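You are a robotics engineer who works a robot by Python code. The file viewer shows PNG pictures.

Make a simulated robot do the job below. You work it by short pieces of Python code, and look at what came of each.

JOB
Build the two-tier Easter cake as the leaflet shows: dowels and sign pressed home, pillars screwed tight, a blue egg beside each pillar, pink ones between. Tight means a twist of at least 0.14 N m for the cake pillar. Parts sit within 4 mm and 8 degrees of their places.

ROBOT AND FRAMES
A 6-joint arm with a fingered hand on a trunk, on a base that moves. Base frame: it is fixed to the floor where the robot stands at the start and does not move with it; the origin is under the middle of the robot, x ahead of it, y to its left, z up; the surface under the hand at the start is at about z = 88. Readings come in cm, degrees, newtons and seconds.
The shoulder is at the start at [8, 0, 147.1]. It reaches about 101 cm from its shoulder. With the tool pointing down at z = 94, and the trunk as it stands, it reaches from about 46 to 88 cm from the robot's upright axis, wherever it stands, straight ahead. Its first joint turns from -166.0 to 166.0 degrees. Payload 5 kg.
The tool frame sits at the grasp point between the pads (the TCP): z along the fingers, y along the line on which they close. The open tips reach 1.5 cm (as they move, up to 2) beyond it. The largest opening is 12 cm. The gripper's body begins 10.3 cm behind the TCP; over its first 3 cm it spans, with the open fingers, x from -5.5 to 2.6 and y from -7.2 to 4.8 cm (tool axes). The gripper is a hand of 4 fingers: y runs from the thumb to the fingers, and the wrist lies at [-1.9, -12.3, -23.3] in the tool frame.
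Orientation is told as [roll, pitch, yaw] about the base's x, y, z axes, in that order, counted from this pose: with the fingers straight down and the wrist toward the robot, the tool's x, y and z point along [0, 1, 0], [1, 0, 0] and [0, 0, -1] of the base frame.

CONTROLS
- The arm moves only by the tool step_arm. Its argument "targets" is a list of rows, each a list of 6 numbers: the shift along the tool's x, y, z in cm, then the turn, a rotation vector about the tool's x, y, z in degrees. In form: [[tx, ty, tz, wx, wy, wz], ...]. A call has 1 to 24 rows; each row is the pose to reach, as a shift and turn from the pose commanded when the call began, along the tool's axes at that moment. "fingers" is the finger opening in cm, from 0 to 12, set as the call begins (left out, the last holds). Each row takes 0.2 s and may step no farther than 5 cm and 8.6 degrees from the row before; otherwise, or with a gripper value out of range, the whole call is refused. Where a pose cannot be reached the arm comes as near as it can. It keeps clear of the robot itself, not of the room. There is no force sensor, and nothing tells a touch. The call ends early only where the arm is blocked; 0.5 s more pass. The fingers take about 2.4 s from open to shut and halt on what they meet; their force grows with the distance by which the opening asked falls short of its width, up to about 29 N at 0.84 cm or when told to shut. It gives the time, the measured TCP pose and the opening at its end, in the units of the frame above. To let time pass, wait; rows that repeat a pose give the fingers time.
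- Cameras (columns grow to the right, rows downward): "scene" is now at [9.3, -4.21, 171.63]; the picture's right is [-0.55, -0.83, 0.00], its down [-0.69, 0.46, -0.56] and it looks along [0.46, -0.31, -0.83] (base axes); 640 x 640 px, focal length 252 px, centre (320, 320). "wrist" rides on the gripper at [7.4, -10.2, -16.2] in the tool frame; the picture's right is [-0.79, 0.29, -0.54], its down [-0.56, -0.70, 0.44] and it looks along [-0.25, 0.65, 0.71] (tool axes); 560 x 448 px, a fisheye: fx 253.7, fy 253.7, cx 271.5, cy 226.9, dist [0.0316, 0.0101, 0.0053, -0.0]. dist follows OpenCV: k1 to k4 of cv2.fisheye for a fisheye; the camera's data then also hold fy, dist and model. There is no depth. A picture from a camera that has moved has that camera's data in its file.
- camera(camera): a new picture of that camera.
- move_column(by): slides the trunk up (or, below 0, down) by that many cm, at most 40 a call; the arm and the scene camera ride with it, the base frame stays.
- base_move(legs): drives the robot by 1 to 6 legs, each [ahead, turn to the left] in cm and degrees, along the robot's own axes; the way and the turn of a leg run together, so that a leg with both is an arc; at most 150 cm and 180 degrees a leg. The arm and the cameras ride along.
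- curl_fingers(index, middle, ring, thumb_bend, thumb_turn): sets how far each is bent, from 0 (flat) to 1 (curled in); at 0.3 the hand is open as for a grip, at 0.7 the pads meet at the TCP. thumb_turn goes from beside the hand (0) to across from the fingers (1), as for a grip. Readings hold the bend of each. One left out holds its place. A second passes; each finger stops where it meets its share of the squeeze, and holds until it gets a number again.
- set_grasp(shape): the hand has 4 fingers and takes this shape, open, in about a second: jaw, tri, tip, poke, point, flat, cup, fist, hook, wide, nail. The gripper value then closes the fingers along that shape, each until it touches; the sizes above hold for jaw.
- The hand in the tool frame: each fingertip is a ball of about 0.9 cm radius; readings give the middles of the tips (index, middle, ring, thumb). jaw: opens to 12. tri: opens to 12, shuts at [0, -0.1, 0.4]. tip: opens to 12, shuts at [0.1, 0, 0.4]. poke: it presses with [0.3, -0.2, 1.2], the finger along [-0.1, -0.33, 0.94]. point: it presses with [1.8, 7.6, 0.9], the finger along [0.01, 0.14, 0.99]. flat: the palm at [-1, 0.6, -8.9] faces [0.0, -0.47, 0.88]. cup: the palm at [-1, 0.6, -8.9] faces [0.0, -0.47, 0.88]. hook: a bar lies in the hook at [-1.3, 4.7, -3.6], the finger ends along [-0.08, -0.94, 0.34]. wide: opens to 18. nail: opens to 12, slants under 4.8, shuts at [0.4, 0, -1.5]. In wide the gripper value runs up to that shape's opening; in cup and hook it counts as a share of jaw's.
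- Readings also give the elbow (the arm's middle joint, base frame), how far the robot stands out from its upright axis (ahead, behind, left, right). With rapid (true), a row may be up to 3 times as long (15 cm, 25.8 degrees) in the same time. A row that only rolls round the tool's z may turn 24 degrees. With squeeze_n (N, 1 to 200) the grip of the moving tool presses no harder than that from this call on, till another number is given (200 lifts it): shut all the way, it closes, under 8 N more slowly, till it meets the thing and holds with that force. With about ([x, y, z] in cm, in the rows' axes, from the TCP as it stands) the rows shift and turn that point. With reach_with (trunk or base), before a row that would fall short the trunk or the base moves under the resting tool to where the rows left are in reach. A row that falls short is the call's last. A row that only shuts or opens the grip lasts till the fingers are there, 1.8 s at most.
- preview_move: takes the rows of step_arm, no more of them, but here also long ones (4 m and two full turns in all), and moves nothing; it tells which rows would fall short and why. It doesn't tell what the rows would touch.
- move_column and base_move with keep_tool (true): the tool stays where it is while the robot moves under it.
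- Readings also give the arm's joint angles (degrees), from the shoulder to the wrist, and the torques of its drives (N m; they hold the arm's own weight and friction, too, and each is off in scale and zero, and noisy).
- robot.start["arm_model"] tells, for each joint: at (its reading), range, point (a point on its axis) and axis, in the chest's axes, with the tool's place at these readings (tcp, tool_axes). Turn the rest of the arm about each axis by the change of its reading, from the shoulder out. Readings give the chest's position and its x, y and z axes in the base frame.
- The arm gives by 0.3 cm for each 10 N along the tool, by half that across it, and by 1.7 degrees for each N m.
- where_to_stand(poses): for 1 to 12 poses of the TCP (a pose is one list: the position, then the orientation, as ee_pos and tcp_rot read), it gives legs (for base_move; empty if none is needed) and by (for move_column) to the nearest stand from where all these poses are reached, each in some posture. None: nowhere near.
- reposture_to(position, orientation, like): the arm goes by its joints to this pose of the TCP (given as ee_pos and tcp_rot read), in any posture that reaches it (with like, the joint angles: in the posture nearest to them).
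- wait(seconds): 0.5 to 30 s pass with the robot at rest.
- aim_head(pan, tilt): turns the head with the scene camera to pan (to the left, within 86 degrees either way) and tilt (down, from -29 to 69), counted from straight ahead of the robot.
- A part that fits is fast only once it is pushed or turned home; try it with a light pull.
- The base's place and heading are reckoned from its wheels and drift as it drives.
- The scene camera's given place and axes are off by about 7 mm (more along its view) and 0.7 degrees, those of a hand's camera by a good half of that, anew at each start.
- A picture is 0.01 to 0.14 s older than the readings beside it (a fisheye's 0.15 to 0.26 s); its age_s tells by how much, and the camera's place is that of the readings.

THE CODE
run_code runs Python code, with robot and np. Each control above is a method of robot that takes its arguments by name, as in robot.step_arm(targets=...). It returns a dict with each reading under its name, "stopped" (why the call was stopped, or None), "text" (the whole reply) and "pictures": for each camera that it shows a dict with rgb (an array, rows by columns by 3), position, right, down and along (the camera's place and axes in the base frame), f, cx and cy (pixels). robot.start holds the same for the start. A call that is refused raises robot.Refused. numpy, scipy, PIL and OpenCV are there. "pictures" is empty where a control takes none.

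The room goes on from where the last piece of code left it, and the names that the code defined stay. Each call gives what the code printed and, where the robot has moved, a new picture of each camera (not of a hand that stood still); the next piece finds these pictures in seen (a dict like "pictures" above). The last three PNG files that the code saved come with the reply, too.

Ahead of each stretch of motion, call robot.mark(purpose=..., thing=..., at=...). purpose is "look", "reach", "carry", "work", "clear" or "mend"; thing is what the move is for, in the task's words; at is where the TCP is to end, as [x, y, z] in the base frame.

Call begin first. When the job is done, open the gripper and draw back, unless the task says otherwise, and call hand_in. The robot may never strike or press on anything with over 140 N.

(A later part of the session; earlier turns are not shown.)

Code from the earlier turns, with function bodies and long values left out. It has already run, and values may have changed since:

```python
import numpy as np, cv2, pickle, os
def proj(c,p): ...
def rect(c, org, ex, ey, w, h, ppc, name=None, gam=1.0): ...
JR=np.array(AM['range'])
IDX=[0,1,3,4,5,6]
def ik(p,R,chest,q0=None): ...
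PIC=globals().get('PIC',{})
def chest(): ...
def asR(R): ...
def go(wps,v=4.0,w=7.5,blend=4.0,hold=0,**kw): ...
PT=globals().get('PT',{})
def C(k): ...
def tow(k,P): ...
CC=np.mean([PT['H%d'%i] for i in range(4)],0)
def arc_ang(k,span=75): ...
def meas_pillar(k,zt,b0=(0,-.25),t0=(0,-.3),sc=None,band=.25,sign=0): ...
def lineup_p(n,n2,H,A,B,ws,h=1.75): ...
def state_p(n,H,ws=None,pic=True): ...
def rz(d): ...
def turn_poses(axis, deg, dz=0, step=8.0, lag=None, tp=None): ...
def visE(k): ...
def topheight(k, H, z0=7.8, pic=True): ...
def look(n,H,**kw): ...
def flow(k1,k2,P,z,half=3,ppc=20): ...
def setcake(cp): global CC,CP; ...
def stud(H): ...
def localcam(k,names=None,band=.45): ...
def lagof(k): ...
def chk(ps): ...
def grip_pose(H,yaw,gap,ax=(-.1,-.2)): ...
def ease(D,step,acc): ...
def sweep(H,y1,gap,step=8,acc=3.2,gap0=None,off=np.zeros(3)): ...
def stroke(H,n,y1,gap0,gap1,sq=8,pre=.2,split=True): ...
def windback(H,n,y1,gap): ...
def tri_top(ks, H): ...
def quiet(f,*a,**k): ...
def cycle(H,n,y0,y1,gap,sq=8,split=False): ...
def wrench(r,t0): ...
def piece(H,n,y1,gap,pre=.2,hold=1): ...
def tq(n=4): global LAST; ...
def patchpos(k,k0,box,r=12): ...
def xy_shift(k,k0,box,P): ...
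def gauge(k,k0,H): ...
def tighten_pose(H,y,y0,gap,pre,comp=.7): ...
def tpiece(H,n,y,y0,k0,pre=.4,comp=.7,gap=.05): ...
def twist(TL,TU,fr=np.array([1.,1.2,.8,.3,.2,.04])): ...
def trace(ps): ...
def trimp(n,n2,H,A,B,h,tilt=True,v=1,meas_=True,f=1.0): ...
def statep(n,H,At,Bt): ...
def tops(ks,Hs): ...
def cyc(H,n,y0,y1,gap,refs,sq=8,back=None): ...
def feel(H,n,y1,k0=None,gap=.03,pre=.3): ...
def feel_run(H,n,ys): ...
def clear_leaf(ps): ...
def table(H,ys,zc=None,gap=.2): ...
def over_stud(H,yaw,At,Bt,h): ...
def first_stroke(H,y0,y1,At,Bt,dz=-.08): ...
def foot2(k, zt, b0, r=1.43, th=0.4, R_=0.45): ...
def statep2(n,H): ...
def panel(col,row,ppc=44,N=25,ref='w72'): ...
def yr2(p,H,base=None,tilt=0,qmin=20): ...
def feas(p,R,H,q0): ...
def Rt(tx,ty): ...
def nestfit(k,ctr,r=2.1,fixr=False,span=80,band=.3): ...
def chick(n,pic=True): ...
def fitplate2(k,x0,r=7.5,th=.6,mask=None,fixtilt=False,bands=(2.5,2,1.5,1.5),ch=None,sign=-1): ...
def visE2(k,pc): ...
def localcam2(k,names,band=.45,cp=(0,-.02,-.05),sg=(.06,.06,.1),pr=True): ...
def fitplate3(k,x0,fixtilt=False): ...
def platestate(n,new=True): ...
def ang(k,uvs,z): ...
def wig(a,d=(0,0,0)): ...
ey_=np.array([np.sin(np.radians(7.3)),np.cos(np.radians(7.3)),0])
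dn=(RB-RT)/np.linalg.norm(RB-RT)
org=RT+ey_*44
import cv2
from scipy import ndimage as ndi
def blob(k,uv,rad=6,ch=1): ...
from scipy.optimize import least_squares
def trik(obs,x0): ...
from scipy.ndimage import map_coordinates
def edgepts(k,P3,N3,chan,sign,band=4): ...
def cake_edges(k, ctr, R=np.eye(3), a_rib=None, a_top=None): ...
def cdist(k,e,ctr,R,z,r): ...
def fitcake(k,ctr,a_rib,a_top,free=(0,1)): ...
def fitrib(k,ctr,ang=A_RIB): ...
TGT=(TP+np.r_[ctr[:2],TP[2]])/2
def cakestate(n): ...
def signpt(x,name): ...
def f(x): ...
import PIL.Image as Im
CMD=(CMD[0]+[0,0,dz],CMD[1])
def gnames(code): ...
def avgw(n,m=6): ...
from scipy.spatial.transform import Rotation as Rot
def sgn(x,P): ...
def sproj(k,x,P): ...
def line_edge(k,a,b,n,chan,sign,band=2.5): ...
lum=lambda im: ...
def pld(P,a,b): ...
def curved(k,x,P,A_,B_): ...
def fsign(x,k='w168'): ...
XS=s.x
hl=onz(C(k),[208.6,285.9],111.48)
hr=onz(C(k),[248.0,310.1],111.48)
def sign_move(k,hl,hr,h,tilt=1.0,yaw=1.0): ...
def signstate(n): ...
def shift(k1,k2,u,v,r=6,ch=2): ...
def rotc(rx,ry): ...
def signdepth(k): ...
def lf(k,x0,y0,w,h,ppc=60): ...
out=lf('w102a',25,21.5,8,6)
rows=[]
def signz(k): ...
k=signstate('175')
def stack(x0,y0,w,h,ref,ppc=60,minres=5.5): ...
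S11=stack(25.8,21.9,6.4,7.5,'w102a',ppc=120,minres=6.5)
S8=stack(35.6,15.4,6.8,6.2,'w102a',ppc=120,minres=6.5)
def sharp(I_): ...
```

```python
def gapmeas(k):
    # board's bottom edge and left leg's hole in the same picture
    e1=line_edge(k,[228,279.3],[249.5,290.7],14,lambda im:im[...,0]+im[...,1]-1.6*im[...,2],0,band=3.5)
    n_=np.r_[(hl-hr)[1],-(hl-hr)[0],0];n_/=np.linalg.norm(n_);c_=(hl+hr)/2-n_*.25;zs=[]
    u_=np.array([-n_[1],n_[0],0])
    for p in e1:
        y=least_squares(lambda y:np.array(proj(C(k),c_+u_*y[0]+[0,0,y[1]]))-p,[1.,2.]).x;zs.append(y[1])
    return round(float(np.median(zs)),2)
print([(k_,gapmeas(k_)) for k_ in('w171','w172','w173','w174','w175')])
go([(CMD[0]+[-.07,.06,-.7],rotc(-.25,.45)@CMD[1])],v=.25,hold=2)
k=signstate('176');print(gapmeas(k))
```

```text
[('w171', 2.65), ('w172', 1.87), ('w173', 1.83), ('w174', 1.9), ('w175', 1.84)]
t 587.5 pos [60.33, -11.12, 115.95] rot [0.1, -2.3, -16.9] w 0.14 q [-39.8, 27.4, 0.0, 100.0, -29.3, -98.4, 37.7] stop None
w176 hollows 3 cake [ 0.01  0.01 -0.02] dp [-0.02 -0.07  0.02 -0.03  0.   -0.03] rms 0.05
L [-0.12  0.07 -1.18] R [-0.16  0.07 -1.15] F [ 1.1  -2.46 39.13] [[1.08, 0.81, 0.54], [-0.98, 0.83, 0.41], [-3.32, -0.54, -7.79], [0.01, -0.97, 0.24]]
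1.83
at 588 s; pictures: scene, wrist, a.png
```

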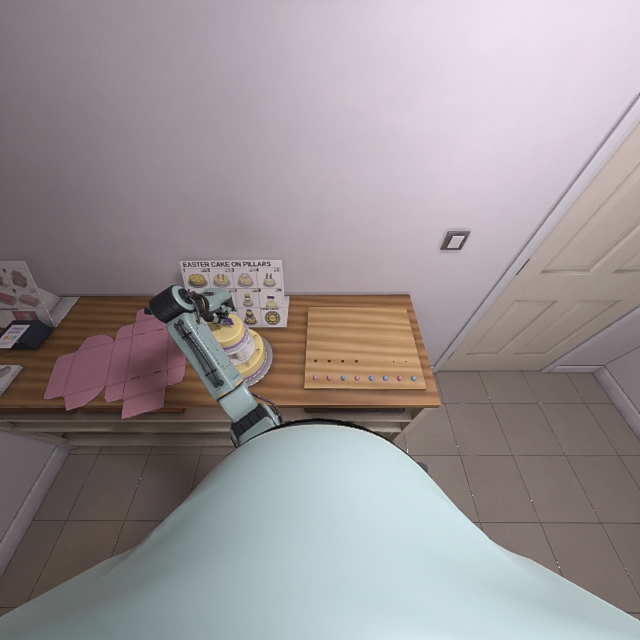

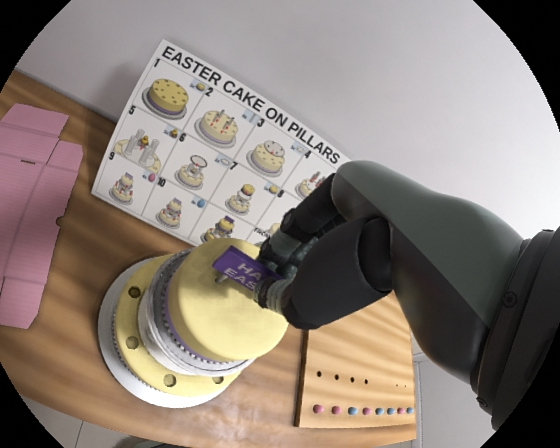

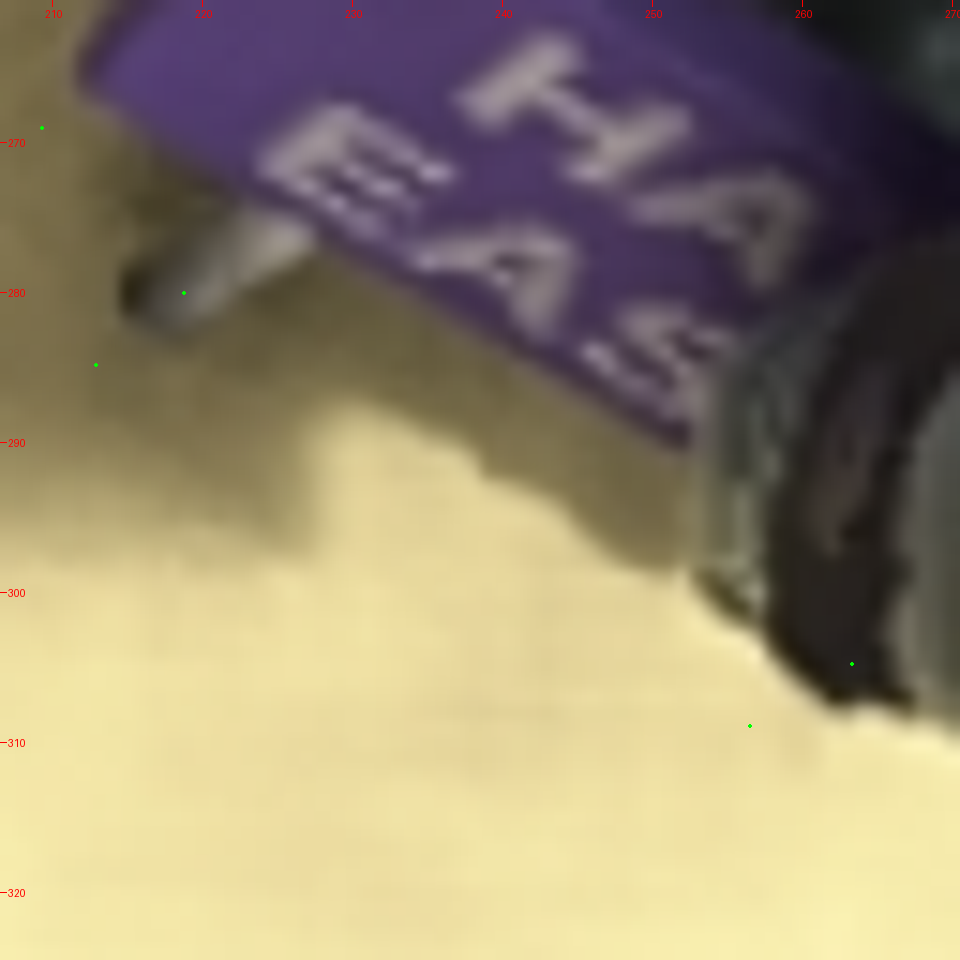

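```python
Rb_=rotc(-.35,.45).T@rotc(-.3,.4).T@rotc(-.25,.45).T@CMD[1]
pb_=CMD[0]-np.array([-.23,.27,-2.7])
go([(pb_+[.03,0,.1],Rb_)],v=.6,hold=2)
k=signstate('177');print(gapmeas(k),signdepth(k))
def cakepos(k):
    x,m,e=fitrib(k,np.array([60.43,-10.85,111.48]),np.arange(-55,35,2.5));return x.round(2),round(m,2)
print([cakepos(k_) for k_ in('w168','w172','w176','w177')])
```

```text
t 589.0 pos [60.31, -11.25, 116.3] rot [0.2, -2.0, -17.1] w 0.05 q [-39.6, 27.5, 0.0, 101.3, -29.0, -99.6, 37.1] stop None
w177 hollows 3 cake [-0.02 -0.01 -0.01] dp [ 0.04 -0.01 -0.03 -0.01 -0.02 -0.02] rms 0.05
L [-0.15 -0.01 -0.89] R [-0.2  -0.01 -0.87] F [-0.86  0.15 -2.63] [[1.08, 0.81, 0.54], [-0.98, 0.83, 0.41], [-3.32, -0.54, -7.79], [0.01, -0.97, 0.24]]
1.88 [ 0.41 -1.43]
[(array([ 60.51, -10.82, 111.48]), np.float64(0.13)), (array([ 60.45, -10.84, 111.48]), np.float64(0.15)), (array([ 60.43, -10.76, 111.48]), np.float64(0.09)), (array([ 60.39, -10.82, 111.48]), np.float64(0.15))]
at 589 s; pictures: scene, wrist, a.png
```

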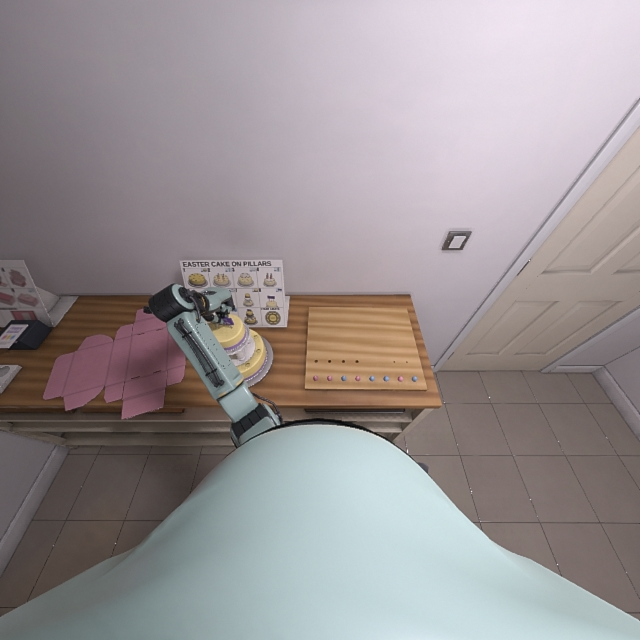

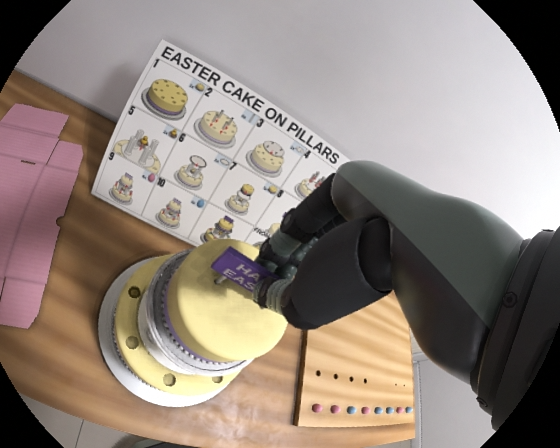

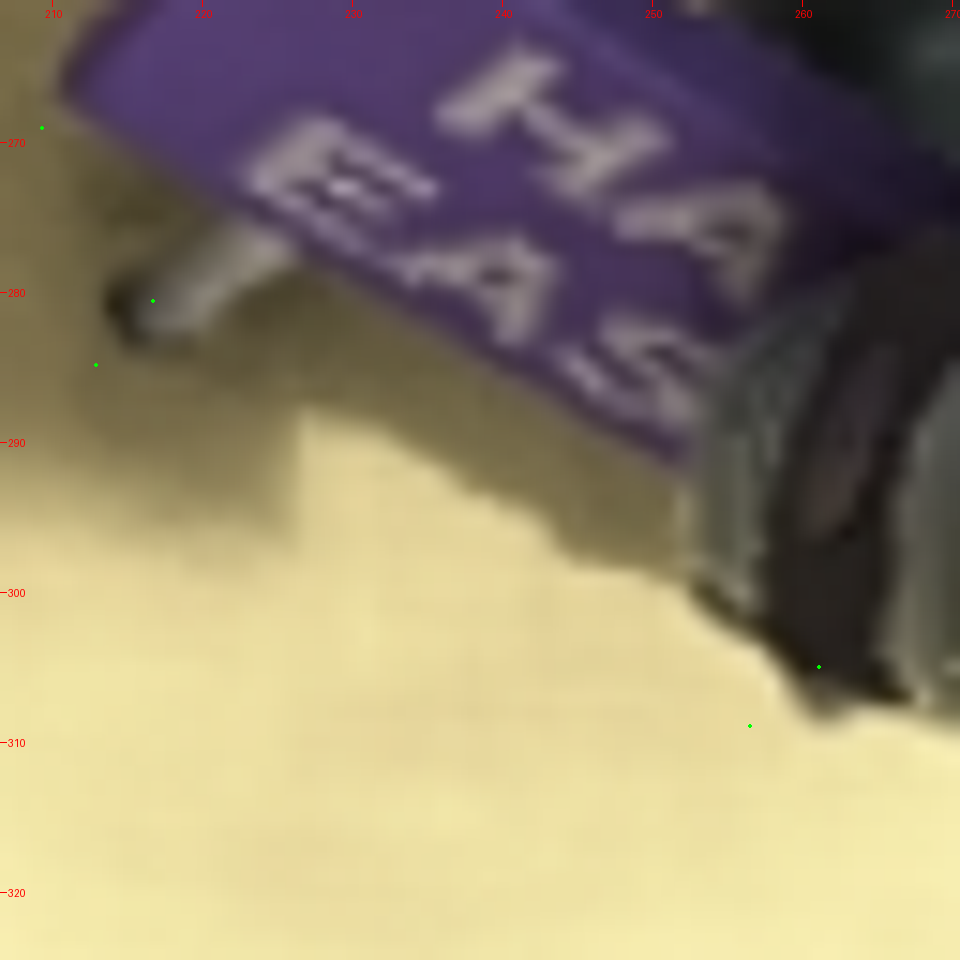

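```python
go([(CMD[0]+[.05,0,.3],CMD[1])],v=.15,hold=2)
k=signstate('178');print(gapmeas(k),signdepth(k),cakepos(k))
for nm,u,v,r in(('H',241,269,5),('E',228,273,3),('hole',216,281,3),('pearls',166,322,5),('pearls2',168,295,5),('ribbon',185,350,5),('E5',133,342,7),('rim',150,310,4)):
    print(nm,shift('w177',k,u,v,r,1))
ims=[cv2.resize(C(k_)['rgb'][250:380,130:270],None,fx=4.5,fy=4.5,interpolation=cv2.INTER_CUBIC) for k_ in('w177','w178')]
Im.fromarray(np.hstack(ims)).save('b.png')
```

```text
t 590.2 pos [60.58, -11.4, 116.41] rot [0.2, -2.0, -17.1] w 0.04 q [-39.4, 27.7, 0.0, 101.3, -28.9, -99.7, 36.9] stop None
w178 hollows 2 cake [-0.01  0.01 -0.05] dp [ 0.02 -0.08  0.01 -0.04 -0.01 -0.01] rms 0.03
L [ 0.15 -0.16 -0.68] R [ 0.1  -0.16 -0.66] F [-0.14  0.64 -3.55] [[1.08, 0.81, 0.54], [-0.98, 0.83, 0.41], [-3.32, -0.54, -7.79], [0.01, -0.97, 0.24]]
2.64 [ 0.32 -1.32] (array([ 60.6 , -11.02, 111.48]), np.float64(0.12))
H [-0.03 -0.1 ]
E [-0.11  0.23]
hole [-0.13  0.74]
pearls [-0.02  1.77]
pearls2 [-0.13  0.55]
ribbon [0.04 1.62]
E5 [-1.86  1.78]
rim [-3.44 -1.21]
at 590 s; pictures: scene, wrist, a.png, b.png
```

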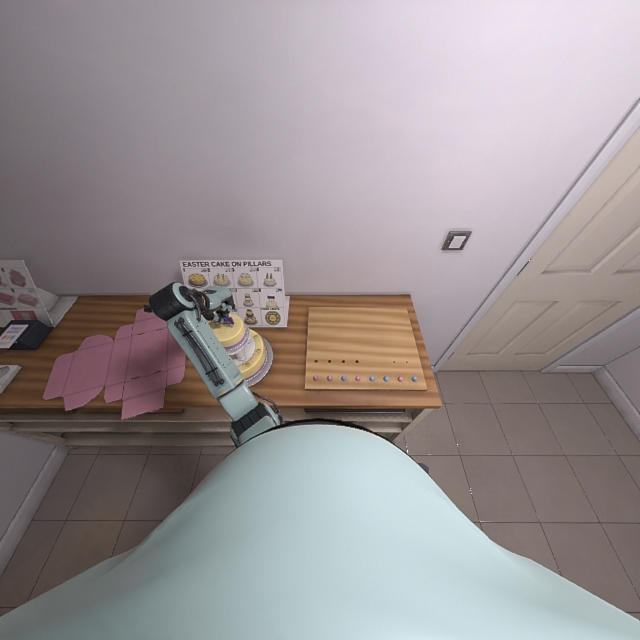

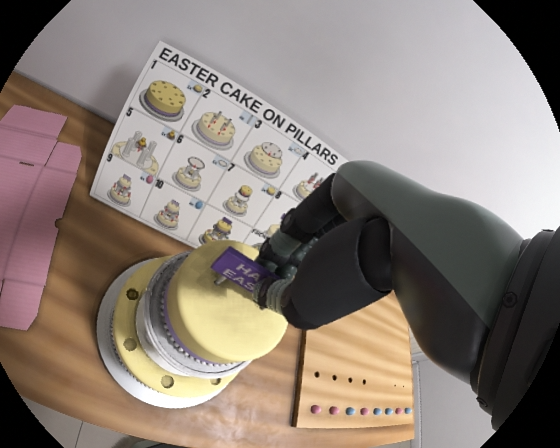

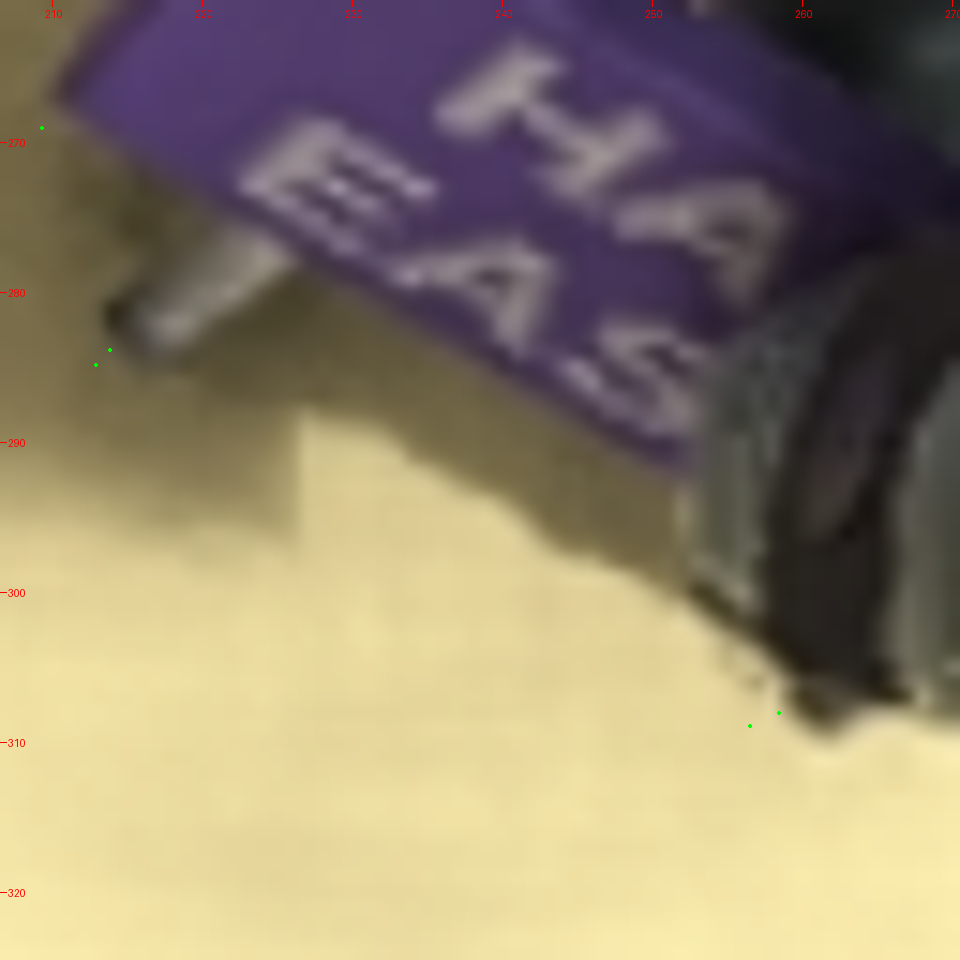

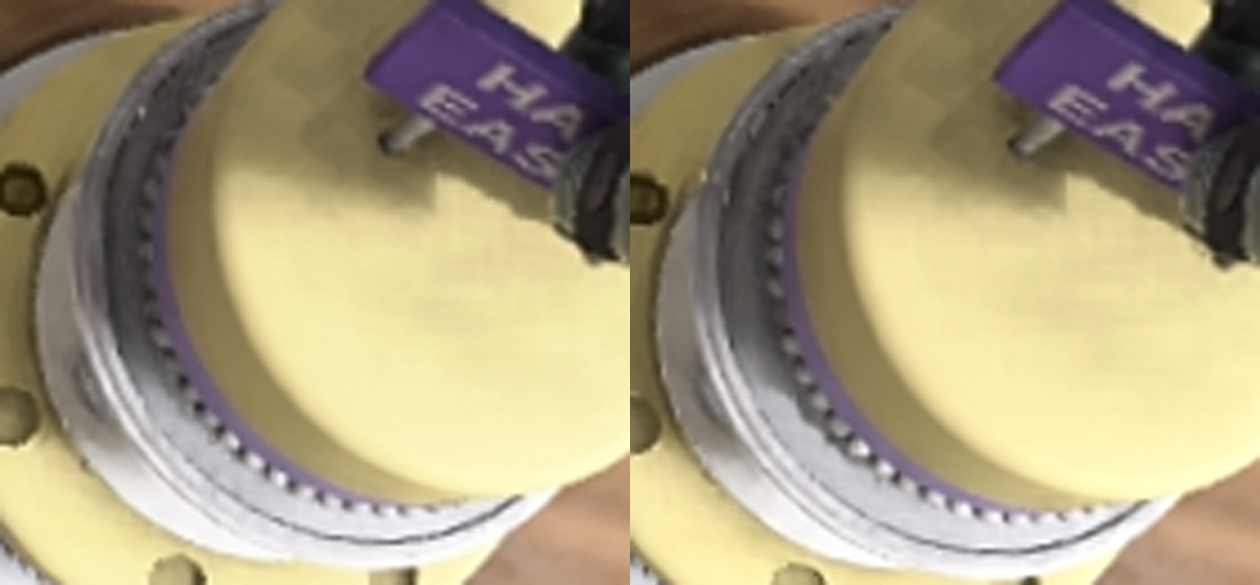

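```python
go([(CMD[0]+[-.1,.14,-.15],CMD[1]),(CMD[0]+[-.1,.14,-.48],CMD[1])],v=.15,blend=.05,hold=2)
k=signstate('179');print(gapmeas(k),signdepth(k),cakepos(k),TGT,CC)
ims=[cv2.resize(C(k_)['rgb'][250:380,130:270],None,fx=4.5,fy=4.5,interpolation=cv2.INTER_CUBIC) for k_ in('w172','w179')]
Im.fromarray(np.hstack(ims)).save('b.png')
```

```text
t 591.5 pos [60.39, -11.09, 115.98] rot [0.2, -2.2, -17.0] w 0.04 q [-39.6, 27.3, 0.0, 101.2, -29.0, -99.2, 37.4] stop None
w179 hollows 3 cake [-0.01  0.   -0.  ] dp [ 0.02 -0.05  0.1  -0.02 -0.02 -0.04] rms 0.09
L [-0.06  0.09 -1.  ] R [-0.1   0.09 -0.97] F [ 0.32  0.92 -0.46] [[1.08, 0.81, 0.54], [-0.98, 0.83, 0.41], [-3.32, -0.54, -7.79], [0.01, -0.97, 0.24]]
1.92 [ 0.45 -1.65] (array([ 60.47, -10.7 , 111.48]), np.float64(0.18)) [ 60.42 -10.63 105.3 ] [ 60.38 -10.61  96.62]
at 592 s; pictures: scene, wrist, a.png, b.png
```

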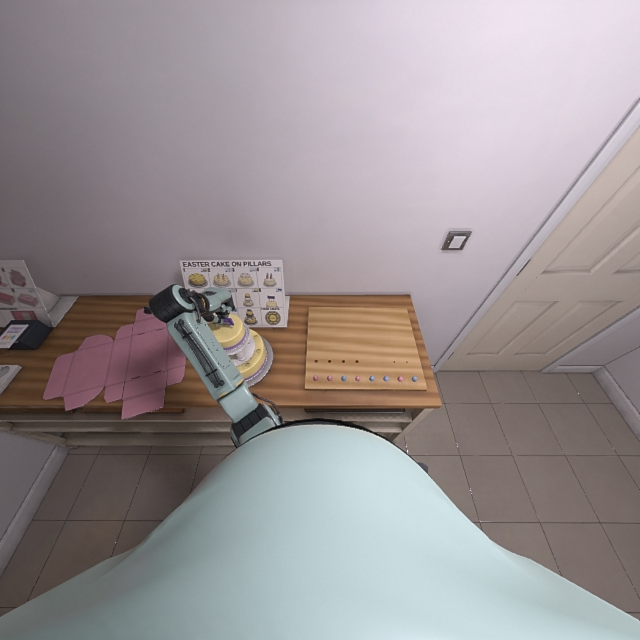

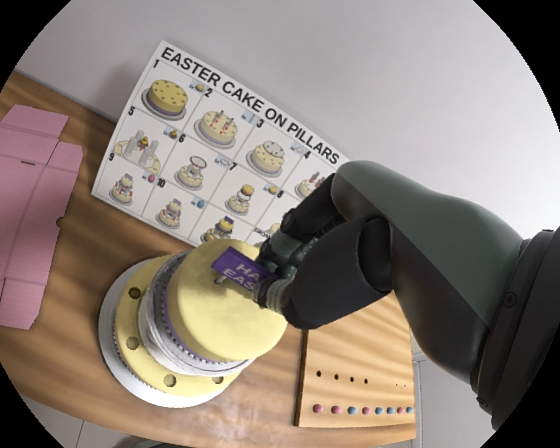

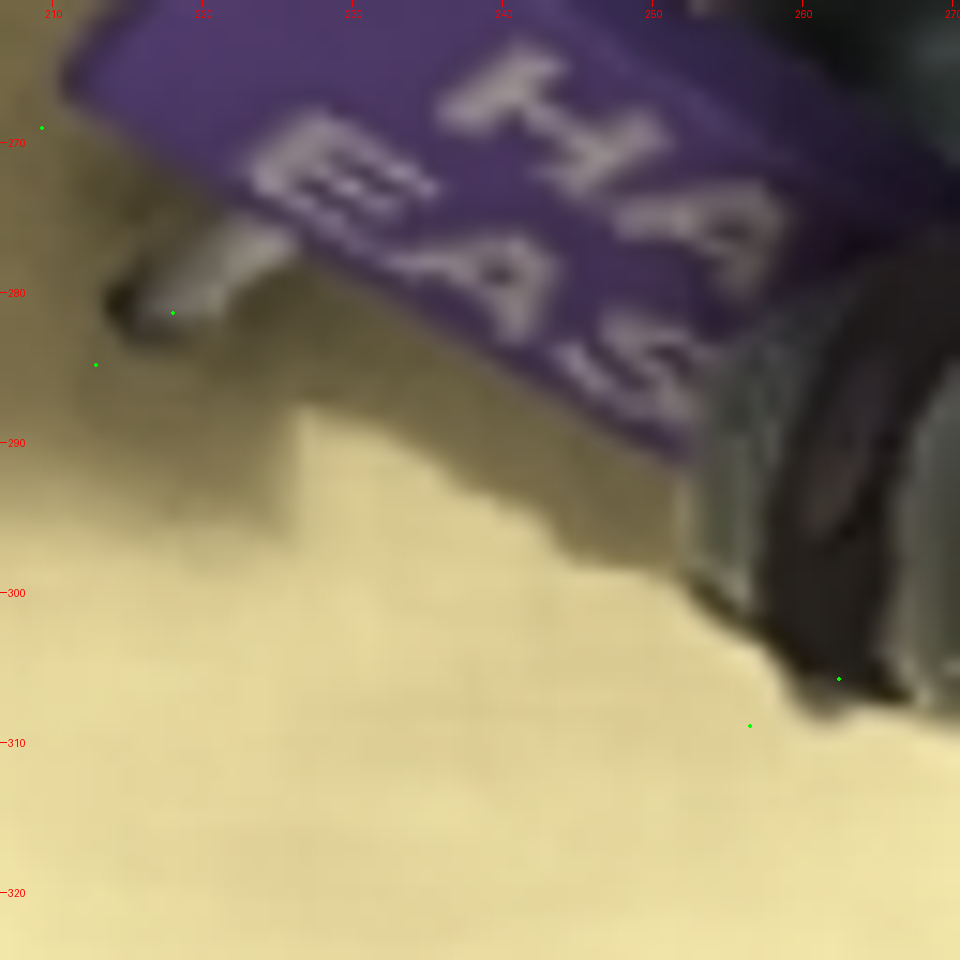

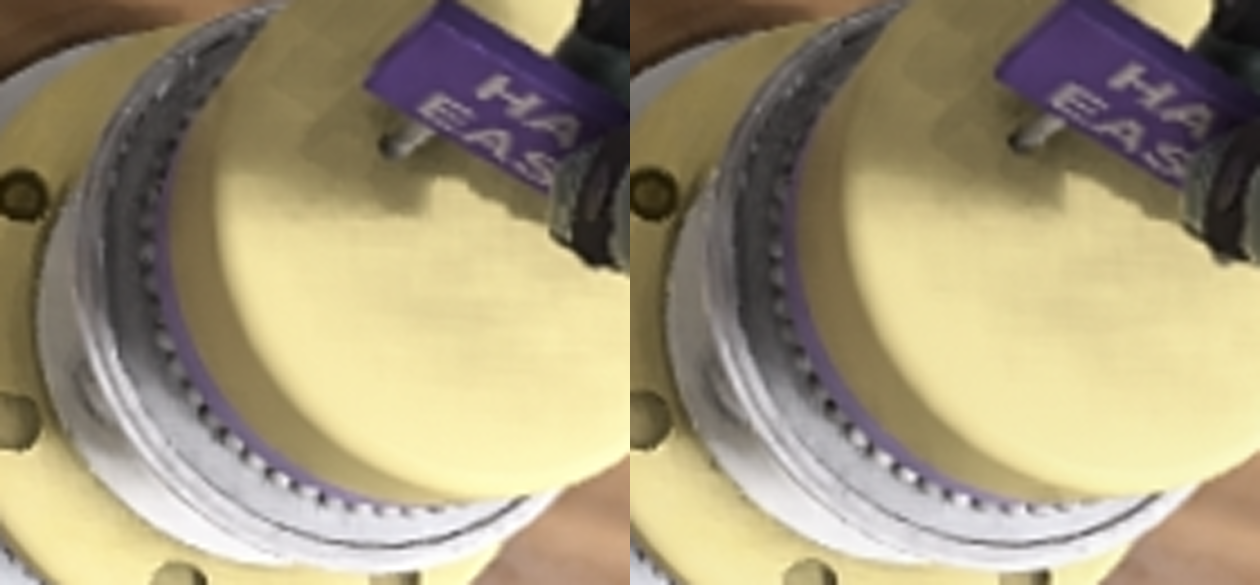

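```python
res_=[]
for k_ in PIC:
    if k_[0]!='w':continue
    for i in range(8):
        P=PT['e%d'%i];c=C(k_);a=proj(c,P);dv=c['position']-P;d_=np.linalg.norm(dv)
        if d_<34 and 20<a[0]<540 and 20<a[1]<428:
            px=c['rgb'][int(a[1]),int(a[0])].astype(int)
            ok=(px[2]>px[0]+20) if i in(2,4,5,7) else (px[0]>px[1]+25 and px[2]>px[1])
            if ok: res_.append((round(float(np.degrees(np.arcsin(dv[2]/d_)))),round(float(d_)),k_,i))
res_.sort();print(res_[:25]);print(sorted(res_,key=lambda t:t[1])[:15]);print([PT['e%d'%i] for i in range(8)])
```

```text
[(43, 31, 'w20', 6), (44, 32, 'w76', 1), (44, 32, 'w77', 1), (45, 30, 'w12', 3), (45, 30, 'w3', 2), (45, 30, 'w4', 2), (45, 31, 'w11', 3), (46, 31, 'w109', 7), (47, 31, 'w107', 7), (47, 31, 'w108', 7), (48, 28, 'w16', 3), (51, 28, 'w20', 5), (51, 29, 'w76', 2), (51, 29, 'w77', 2), (52, 28, 'w107', 6), (52, 28, 'w108', 6), (52, 28, 'w109', 6), (53, 27, 'w11', 2), (53, 27, 'w12', 2), (53, 27, 'w3', 1), (53, 27, 'w4', 1), (53, 27, 'w5', 1), (57, 25, 'w16', 2), (57, 27, 'w47', 0), (57, 27, 'w48', 0)]
[(74, 21, 'w163', 4), (74, 21, 'w163', 6), (74, 21, 'w164', 4), (74, 21, 'w164', 6), (83, 21, 'w163', 5), (84, 21, 'w164', 5), (74, 22, 'w16', 0), (75, 22, 'w20', 1), (76, 22, 'w11', 0), (76, 22, 'w12', 0), (80, 22, 'w20', 2), (61, 23, 'w163', 3), (61, 23, 'w163', 7), (62, 23, 'w164', 7), (66, 23, 'w16', 1)]
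[array([ 47.58, -39.9 ,  90.06]), array([ 46.82, -45.25,  90.07]), array([ 46.09, -50.62,  90.08]), array([ 45.37, -55.95,  90.07]), array([ 44.63, -61.35,  90.07]), array([ 43.88, -66.7 ,  90.08]), array([ 43.13, -72.05,  90.08]), array([ 42.39, -77.43,  90.07])]
at 592 s; pictures: none, as the robot has not moved
```

```python
def tile(k_,P,half=16,s=10,pts=None,lab=None):
    a=np.array(proj(C(k_),P));u,v=int(round(a[0])),int(round(a[1]));im=np.pad(C(k_)['rgb'],((60,60),(60,60),(0,0)))[v-half+60:v+half+61,u-half+60:u+half+61]
    t=cv2.resize(im,None,fx=s,fy=s,interpolation=cv2.INTER_CUBIC)
    for j,Q in enumerate(pts or []):
        for q in Q: cv2.circle(t,(int((q[0]-u+half+.5)*s),int((q[1]-v+half+.5)*s)),1,[(0,255,0),(255,0,0),(0,0,255)][j%3],-1)
    cv2.putText(t,lab or k_,(3,15),0,.55,(255,255,255),2);return t
def mosaic(ts,n,name):
    ts=list(ts)
    while len(ts)%n: ts.append(ts[0]*0)
    Im.fromarray(np.vstack([np.hstack(ts[i:i+n]) for i in range(0,len(ts),n)])).save(name)
V=[('w20',6),('w76',1),('w12',3),('w4',2),('w109',7),('w16',3),('w108',6),('w163',5),('w164',6),('w163',3),('w20',2),('w11',0)]
mosaic([tile(k_,PT['e%d'%i],pts=[[proj(C(k_),np.r_[PT['e%d'%i][:2],z]) for z in np.arange(89.53,92.1,.5)]],lab='%s e%d'%(k_,i)) for k_,i in V],4,'a.png')
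V2=[('w161','E4'),('w161','E5'),('w154','E4'),('w154','E5'),('w154','E6'),('w13','E0'),('w17','E7'),('w19','E5')]
near=sorted([(np.linalg.norm(C(k_)['position']-PT[e_]),k_,e_) for k_ in('w9','w10','w14','w15','w19','w22','w23','w24','w25') if k_ in PIC for e_ in['E%d'%i for i in range(8)]])[:8]
mosaic([tile(k_,PT[e_],lab=k_+e_) for _,k_,e_ in near]+[tile(k_,PT[e_],lab=k_+e_) for k_,e_ in V2[:4]],4,'b.png')
```

```text
at 592 s; pictures: a.png, b.png
```

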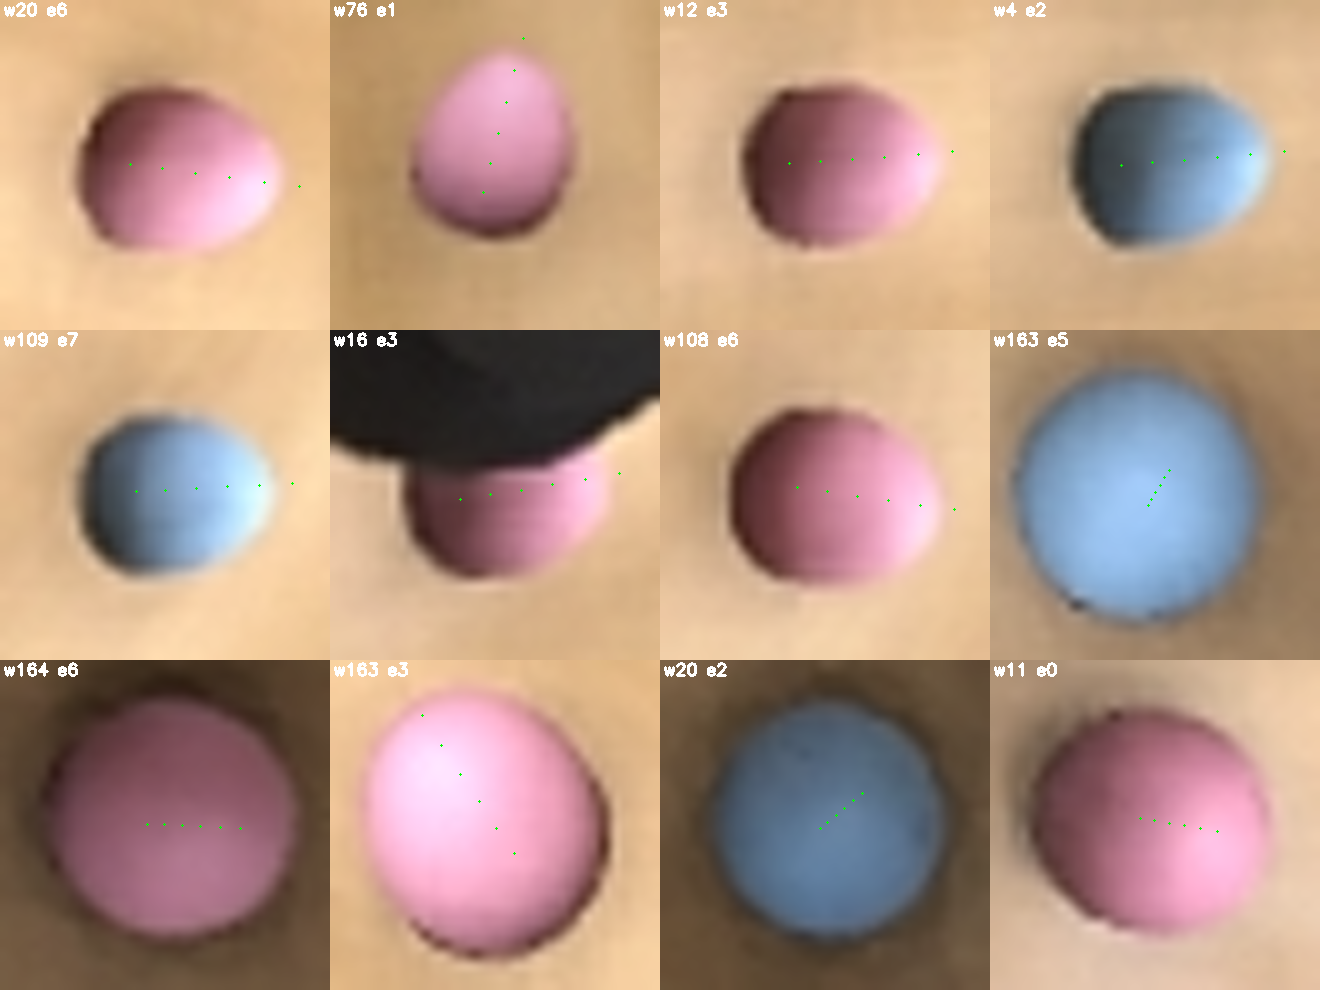

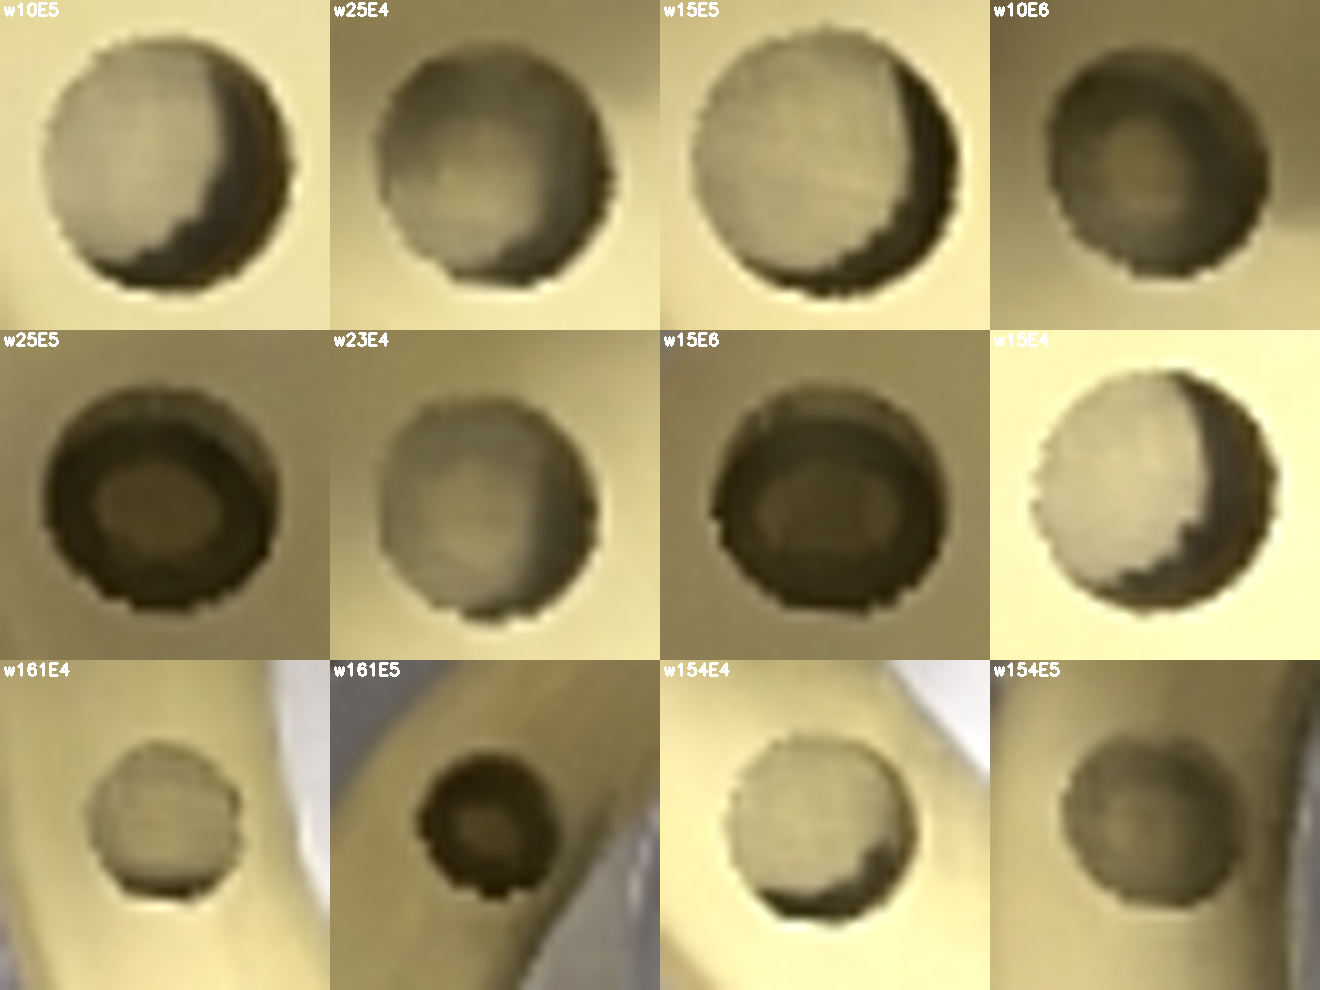

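```python
from scipy.spatial import ConvexHull
def projN(c,P):
    P=np.atleast_2d(P)-c['position'];X=np.c_[P@c['right'],P@c['down'],P@c['along']]
    if c.get('dist') is None or c.get('model','')=='' or 'fish' not in str(c.get('model')): return np.c_[c['cx']+c['f']*X[:,0]/X[:,2],c['cy']+c['f']*X[:,1]/X[:,2]]
    r=np.hypot(X[:,0],X[:,1]);t=np.arctan2(r,X[:,2]);d=c['dist'];td=t*(1+d[0]*t**2+d[1]*t**4+d[2]*t**6+d[3]*t**8)
    return np.c_[c['cx']+c['f']*td*X[:,0]/r,c['cy']+c['fy']*td*X[:,1]/r]
P_=np.array([[47,-60,90.],[60,-10,100.]]);print(projN(C('w163'),P_),[proj(C('w163'),p) for p in P_])
def eggmesh(a,b,kk_,tmin=-1,nz=24,na=36):
    t=np.sin(np.linspace(np.arcsin(max(tmin,-1)),np.pi/2,nz));r=a*np.sqrt(np.clip(1-t*t,0,1))*(1-kk_*t);th=np.linspace(0,2*np.pi,na,endpoint=False)
    return np.c_[np.outer(r,np.cos(th)).ravel(),np.outer(r,np.sin(th)).ravel(),np.repeat(t*b,na)]
def eggchan(im,blue):
    im=im.astype(float)+8
    return np.log(im[...,2]/im[...,0])*60 if blue else np.log(im[...,2]*im[...,0]/im[...,1]**2)*60
def egg_edges(k_,ctr3,blue,n=40):
    c=C(k_);I=eggchan(c['rgb'],blue);I=ndi.gaussian_filter(I,.4);a=np.array(proj(c,ctr3));out=[]
    pxr=253.7/np.linalg.norm(c['position']-ctr3)
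    for th in np.linspace(0,2*np.pi,n,endpoint=False):
        s_=np.arange(.5*pxr,1.75*pxr,.1);u=np.array([np.cos(th),np.sin(th)]);im=c['rgb'].astype(float)
        v=np.array([map_coordinates(im[...,j],[a[1]+s_*u[1],a[0]+s_*u[0]],order=3) for j in range(3)]).T if 0 else None
        w=map_coordinates(I,[a[1]+s_*u[1],a[0]+s_*u[0]],order=1);lo,hi=w[-5:].mean(),w[:8].mean()
        if hi-lo<6:continue
        j=np.argmax(w<(lo+hi)/2);out.append(a+s_[j]*u)
    return np.array(out)
def hulld(Q,E_):
    H_=ConvexHull(Q);return (E_@H_.equations[:,:2].T+H_.equations[:,2]).max(1)
V=[('w20',6),('w76',1),('w12',3),('w4',2),('w109',7),('w108',6),('w163',5),('w164',6),('w163',3),('w20',2),('w11',0),('w163',7),('w163',4)]
EE=[egg_edges(k_,PT['e%d'%i]+[0,0,.15],i in(2,4,5,7)) for k_,i in V]
def fe(x):
    a,b,kk_,zc=x[:4];M=eggmesh(a,b,kk_,(89.53-zc)/b);r=[]
    for j,(k_,i) in enumerate(V):
        o=x[4+2*j:6+2*j];r+=list(hulld(projN(C(k_),M+np.r_[PT['e%d'%i][:2]+o,zc]),EE[j])/.4)+list(o/.15)
    return np.array(r)
s=least_squares(fe,np.r_[.92,1.25,.12,90.1,np.zeros(2*len(V))],loss='soft_l1');EG=s.x[:4].copy();print(EG,np.median(abs(s.fun)),s.x[4:].reshape(-1,2).T)
M=eggmesh(*EG[:3]);j=np.hypot(M[:,0],M[:,1]).argmax();print('widest r,z',np.hypot(*M[j,:2]),M[j,2]+EG[3],'top',EG[3]+EG[1],'bottom',EG[3]-EG[1])
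ts=[]
for j,(k_,i) in enumerate(V[:12]):
    Q=projN(C(k_),eggmesh(*EG[:3],(89.53-EG[3])/EG[1])+np.r_[PT['e%d'%i][:2]+s.x[4+2*j:6+2*j],EG[3]]);ts.append(tile(k_,PT['e%d'%i],pts=[Q[ConvexHull(Q).vertices],EE[j]]))
mosaic(ts,4,'a.png')
```

```text
[[  72.24  251.34]
 [-119.97  -61.92]] [array([ 72.24, 251.34]), array([-119.97,  -61.92])]
[ 0.94  1.4  -0.06 89.82] 0.41632242353657034 [[-0.    0.11 -0.11 -0.09 -0.18 -0.13 -0.01  0.07 -0.02  0.02 -0.02 -0.01 -0.01]
 [-0.21  0.25 -0.28 -0.3  -0.09 -0.    0.1  -0.07  0.18 -0.01 -0.04  0.02  0.17]]
widest r,z 0.942045151716447 89.91158416060037 top 91.21493449572598 bottom 88.4173177039333
at 592 s; pictures: a.png
```

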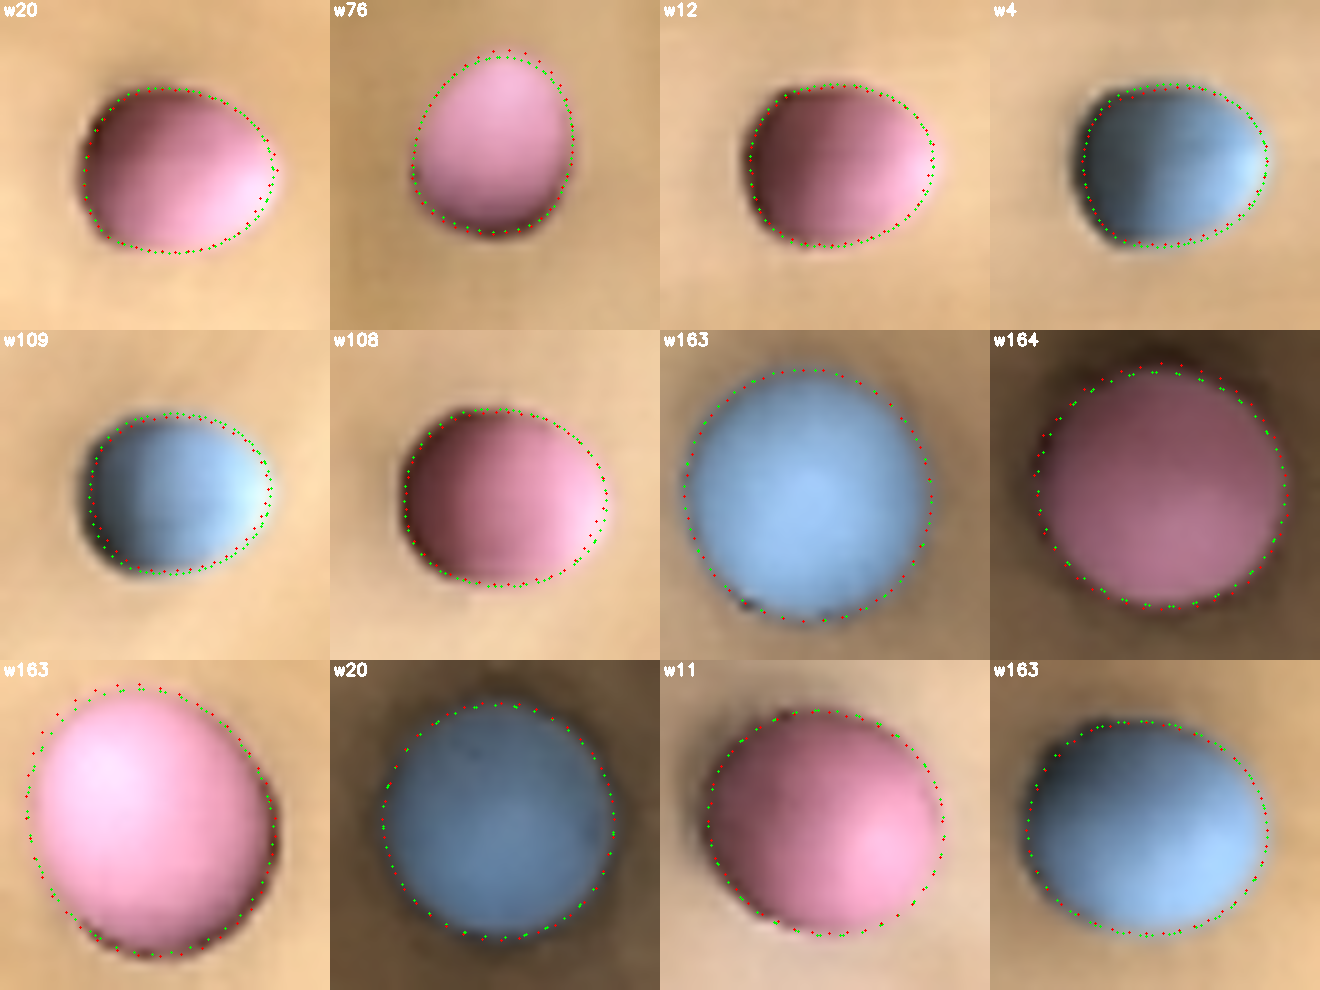

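```python
EA={i:np.degrees(np.arctan2(*(PT['E%d'%i]-CC)[[1,0]])) for i in range(8)};print(EA)
def eggR(yaw,t,ph=0): return asR(yaw)@Rot.from_rotvec([0,np.radians(t),0]).as_matrix()@Rot.from_rotvec([np.radians(ph),0,0]).as_matrix()
def wrap(a): return (a+180)%360-180
def ikpath(p,yaw,t,H,ph=0,base=None):
    c0=chest();ch=(np.r_[c0[0][:2] if base is None else base,H],c0[1]);sh=ch[0]+c0[1]@[8,0,0];az=np.degrees(np.arctan2(p[1]-sh[1],p[0]-sh[0]))
    q,e,pts=ik(p,asR(az),ch,np.array([-az-7,20,0,100,0,-85,0]))
    n=int(abs(yaw-az)/6)+6;worst=0
    for f_ in np.linspace(0,1,n)[1:]:
        q2,e,pts=ik(p,eggR(az+(yaw-az)*f_,t*f_,ph*f_),ch,q);worst=max(worst,np.abs(q2-q).max());q=q2
    mg=min(np.minimum(q-JR[:,0],JR[:,1]-q)[IDX].min(),q[3]-10)
    return (mg if e<.05 else -99),q,worst,pts
for i in range(8):
    p=np.r_[PT['E%d'%i][:2],97.9]
    for s_,t in((1,20),(-1,-37)):
        yaw=EA[i]+90*s_;yaw=wrap(yaw-25)+25
        print('E%d'%i,'+x in' if s_>0 else '-x in','yaw %.0f'%yaw,[ (H,round(r_[0]),round(r_[2])) for H in(140,147,155) for r_ in[ikpath(p,yaw,t,H)]],ikpath(p,yaw,t,155)[1].round())
```

```text
{0: np.float64(-11.837872529157439), 1: np.float64(-56.91108985034682), 2: np.float64(-101.9899274838482), 3: np.float64(-147.03596032785546), 4: np.float64(168.11915315475414), 5: np.float64(123.10991801911717), 6: np.float64(78.07766894458155), 7: np.float64(33.07411950761902)}
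E0 +x in yaw 78 [(140, -99, 19), (147, -99, 14), (155, -99, 22)] [-16.  58.   0.  12.  42. -69. -77.]
E0 -x in yaw -102 [(140, -99, 15), (147, -99, 23), (155, -99, 22)] [-30.  62.   0.  12. -13. -96. 113.]
E1 +x in yaw 33 [(140, 25, 5), (147, 34, 5), (155, 45, 5)] [-11.  27.   0.  67.  34. -70. -27.]
E1 -x in yaw -147 [(140, -99, 15), (147, -99, 22), (155, -99, 19)] [ -18.   60.    0.   12.   14. -102.  147.]
E2 +x in yaw -12 [(140, 28, 4), (147, 38, 4), (155, 49, 4)] [-22.   6.   0.  98.  -2. -62.  34.]
E2 -x in yaw 168 [(140, -99, 5), (147, -99, 23), (155, -99, 7)] [ -10.   42.    0.   39.   41. -110. -172.]
E3 +x in yaw -57 [(140, 9, 5), (147, 17, 5), (155, 28, 6)] [-45.   7.   0.  96. -39. -87.  98.]
E3 -x in yaw 123 [(140, 12, 5), (147, 19, 6), (155, 27, 6)] [ -12.   10.    0.   89.   49.  -88. -127.]
E4 +x in yaw -102 [(140, -99, 5), (147, -99, 6), (155, 2, 6)] [ -53.   31.    0.   60.  -37. -113.  147.]
E4 -x in yaw 78 [(140, 26, 5), (147, 34, 6), (155, 45, 7)] [-36.  -0.   0. 102.  10. -53. -64.]
E5 +x in yaw -147 [(140, -99, 43), (147, -99, 13), (155, -99, 17)] [ -46.   51.    0.   29.  -14. -109.  172.]
E5 -x in yaw 33 [(140, 30, 8), (147, 38, 8), (155, 48, 9)] [-54.  18.   0.  78. -42. -67.   8.]
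E6 +x in yaw 168 [(140, -99, 15), (147, -99, 18), (155, -99, 13)] [ -37.   62.    0.   12.   12.  -92. -134.]
E6 -x in yaw -12 [(140, 18, 11), (147, -99, 25), (155, -99, 18)] [-52.  56.   0.  12. -51. -75.  60.]
E7 +x in yaw 123 [(140, -99, 14), (147, -99, 19), (155, -99, 12)] [ -26.   61.    0.   12.   31.  -80. -104.]
E7 -x in yaw -57 [(140, -99, 16), (147, -99, 19), (155, -99, 15)] [-42.  60.   0.  12. -36. -85.  84.]
at 592 s; pictures: none, as the robot has not moved
```

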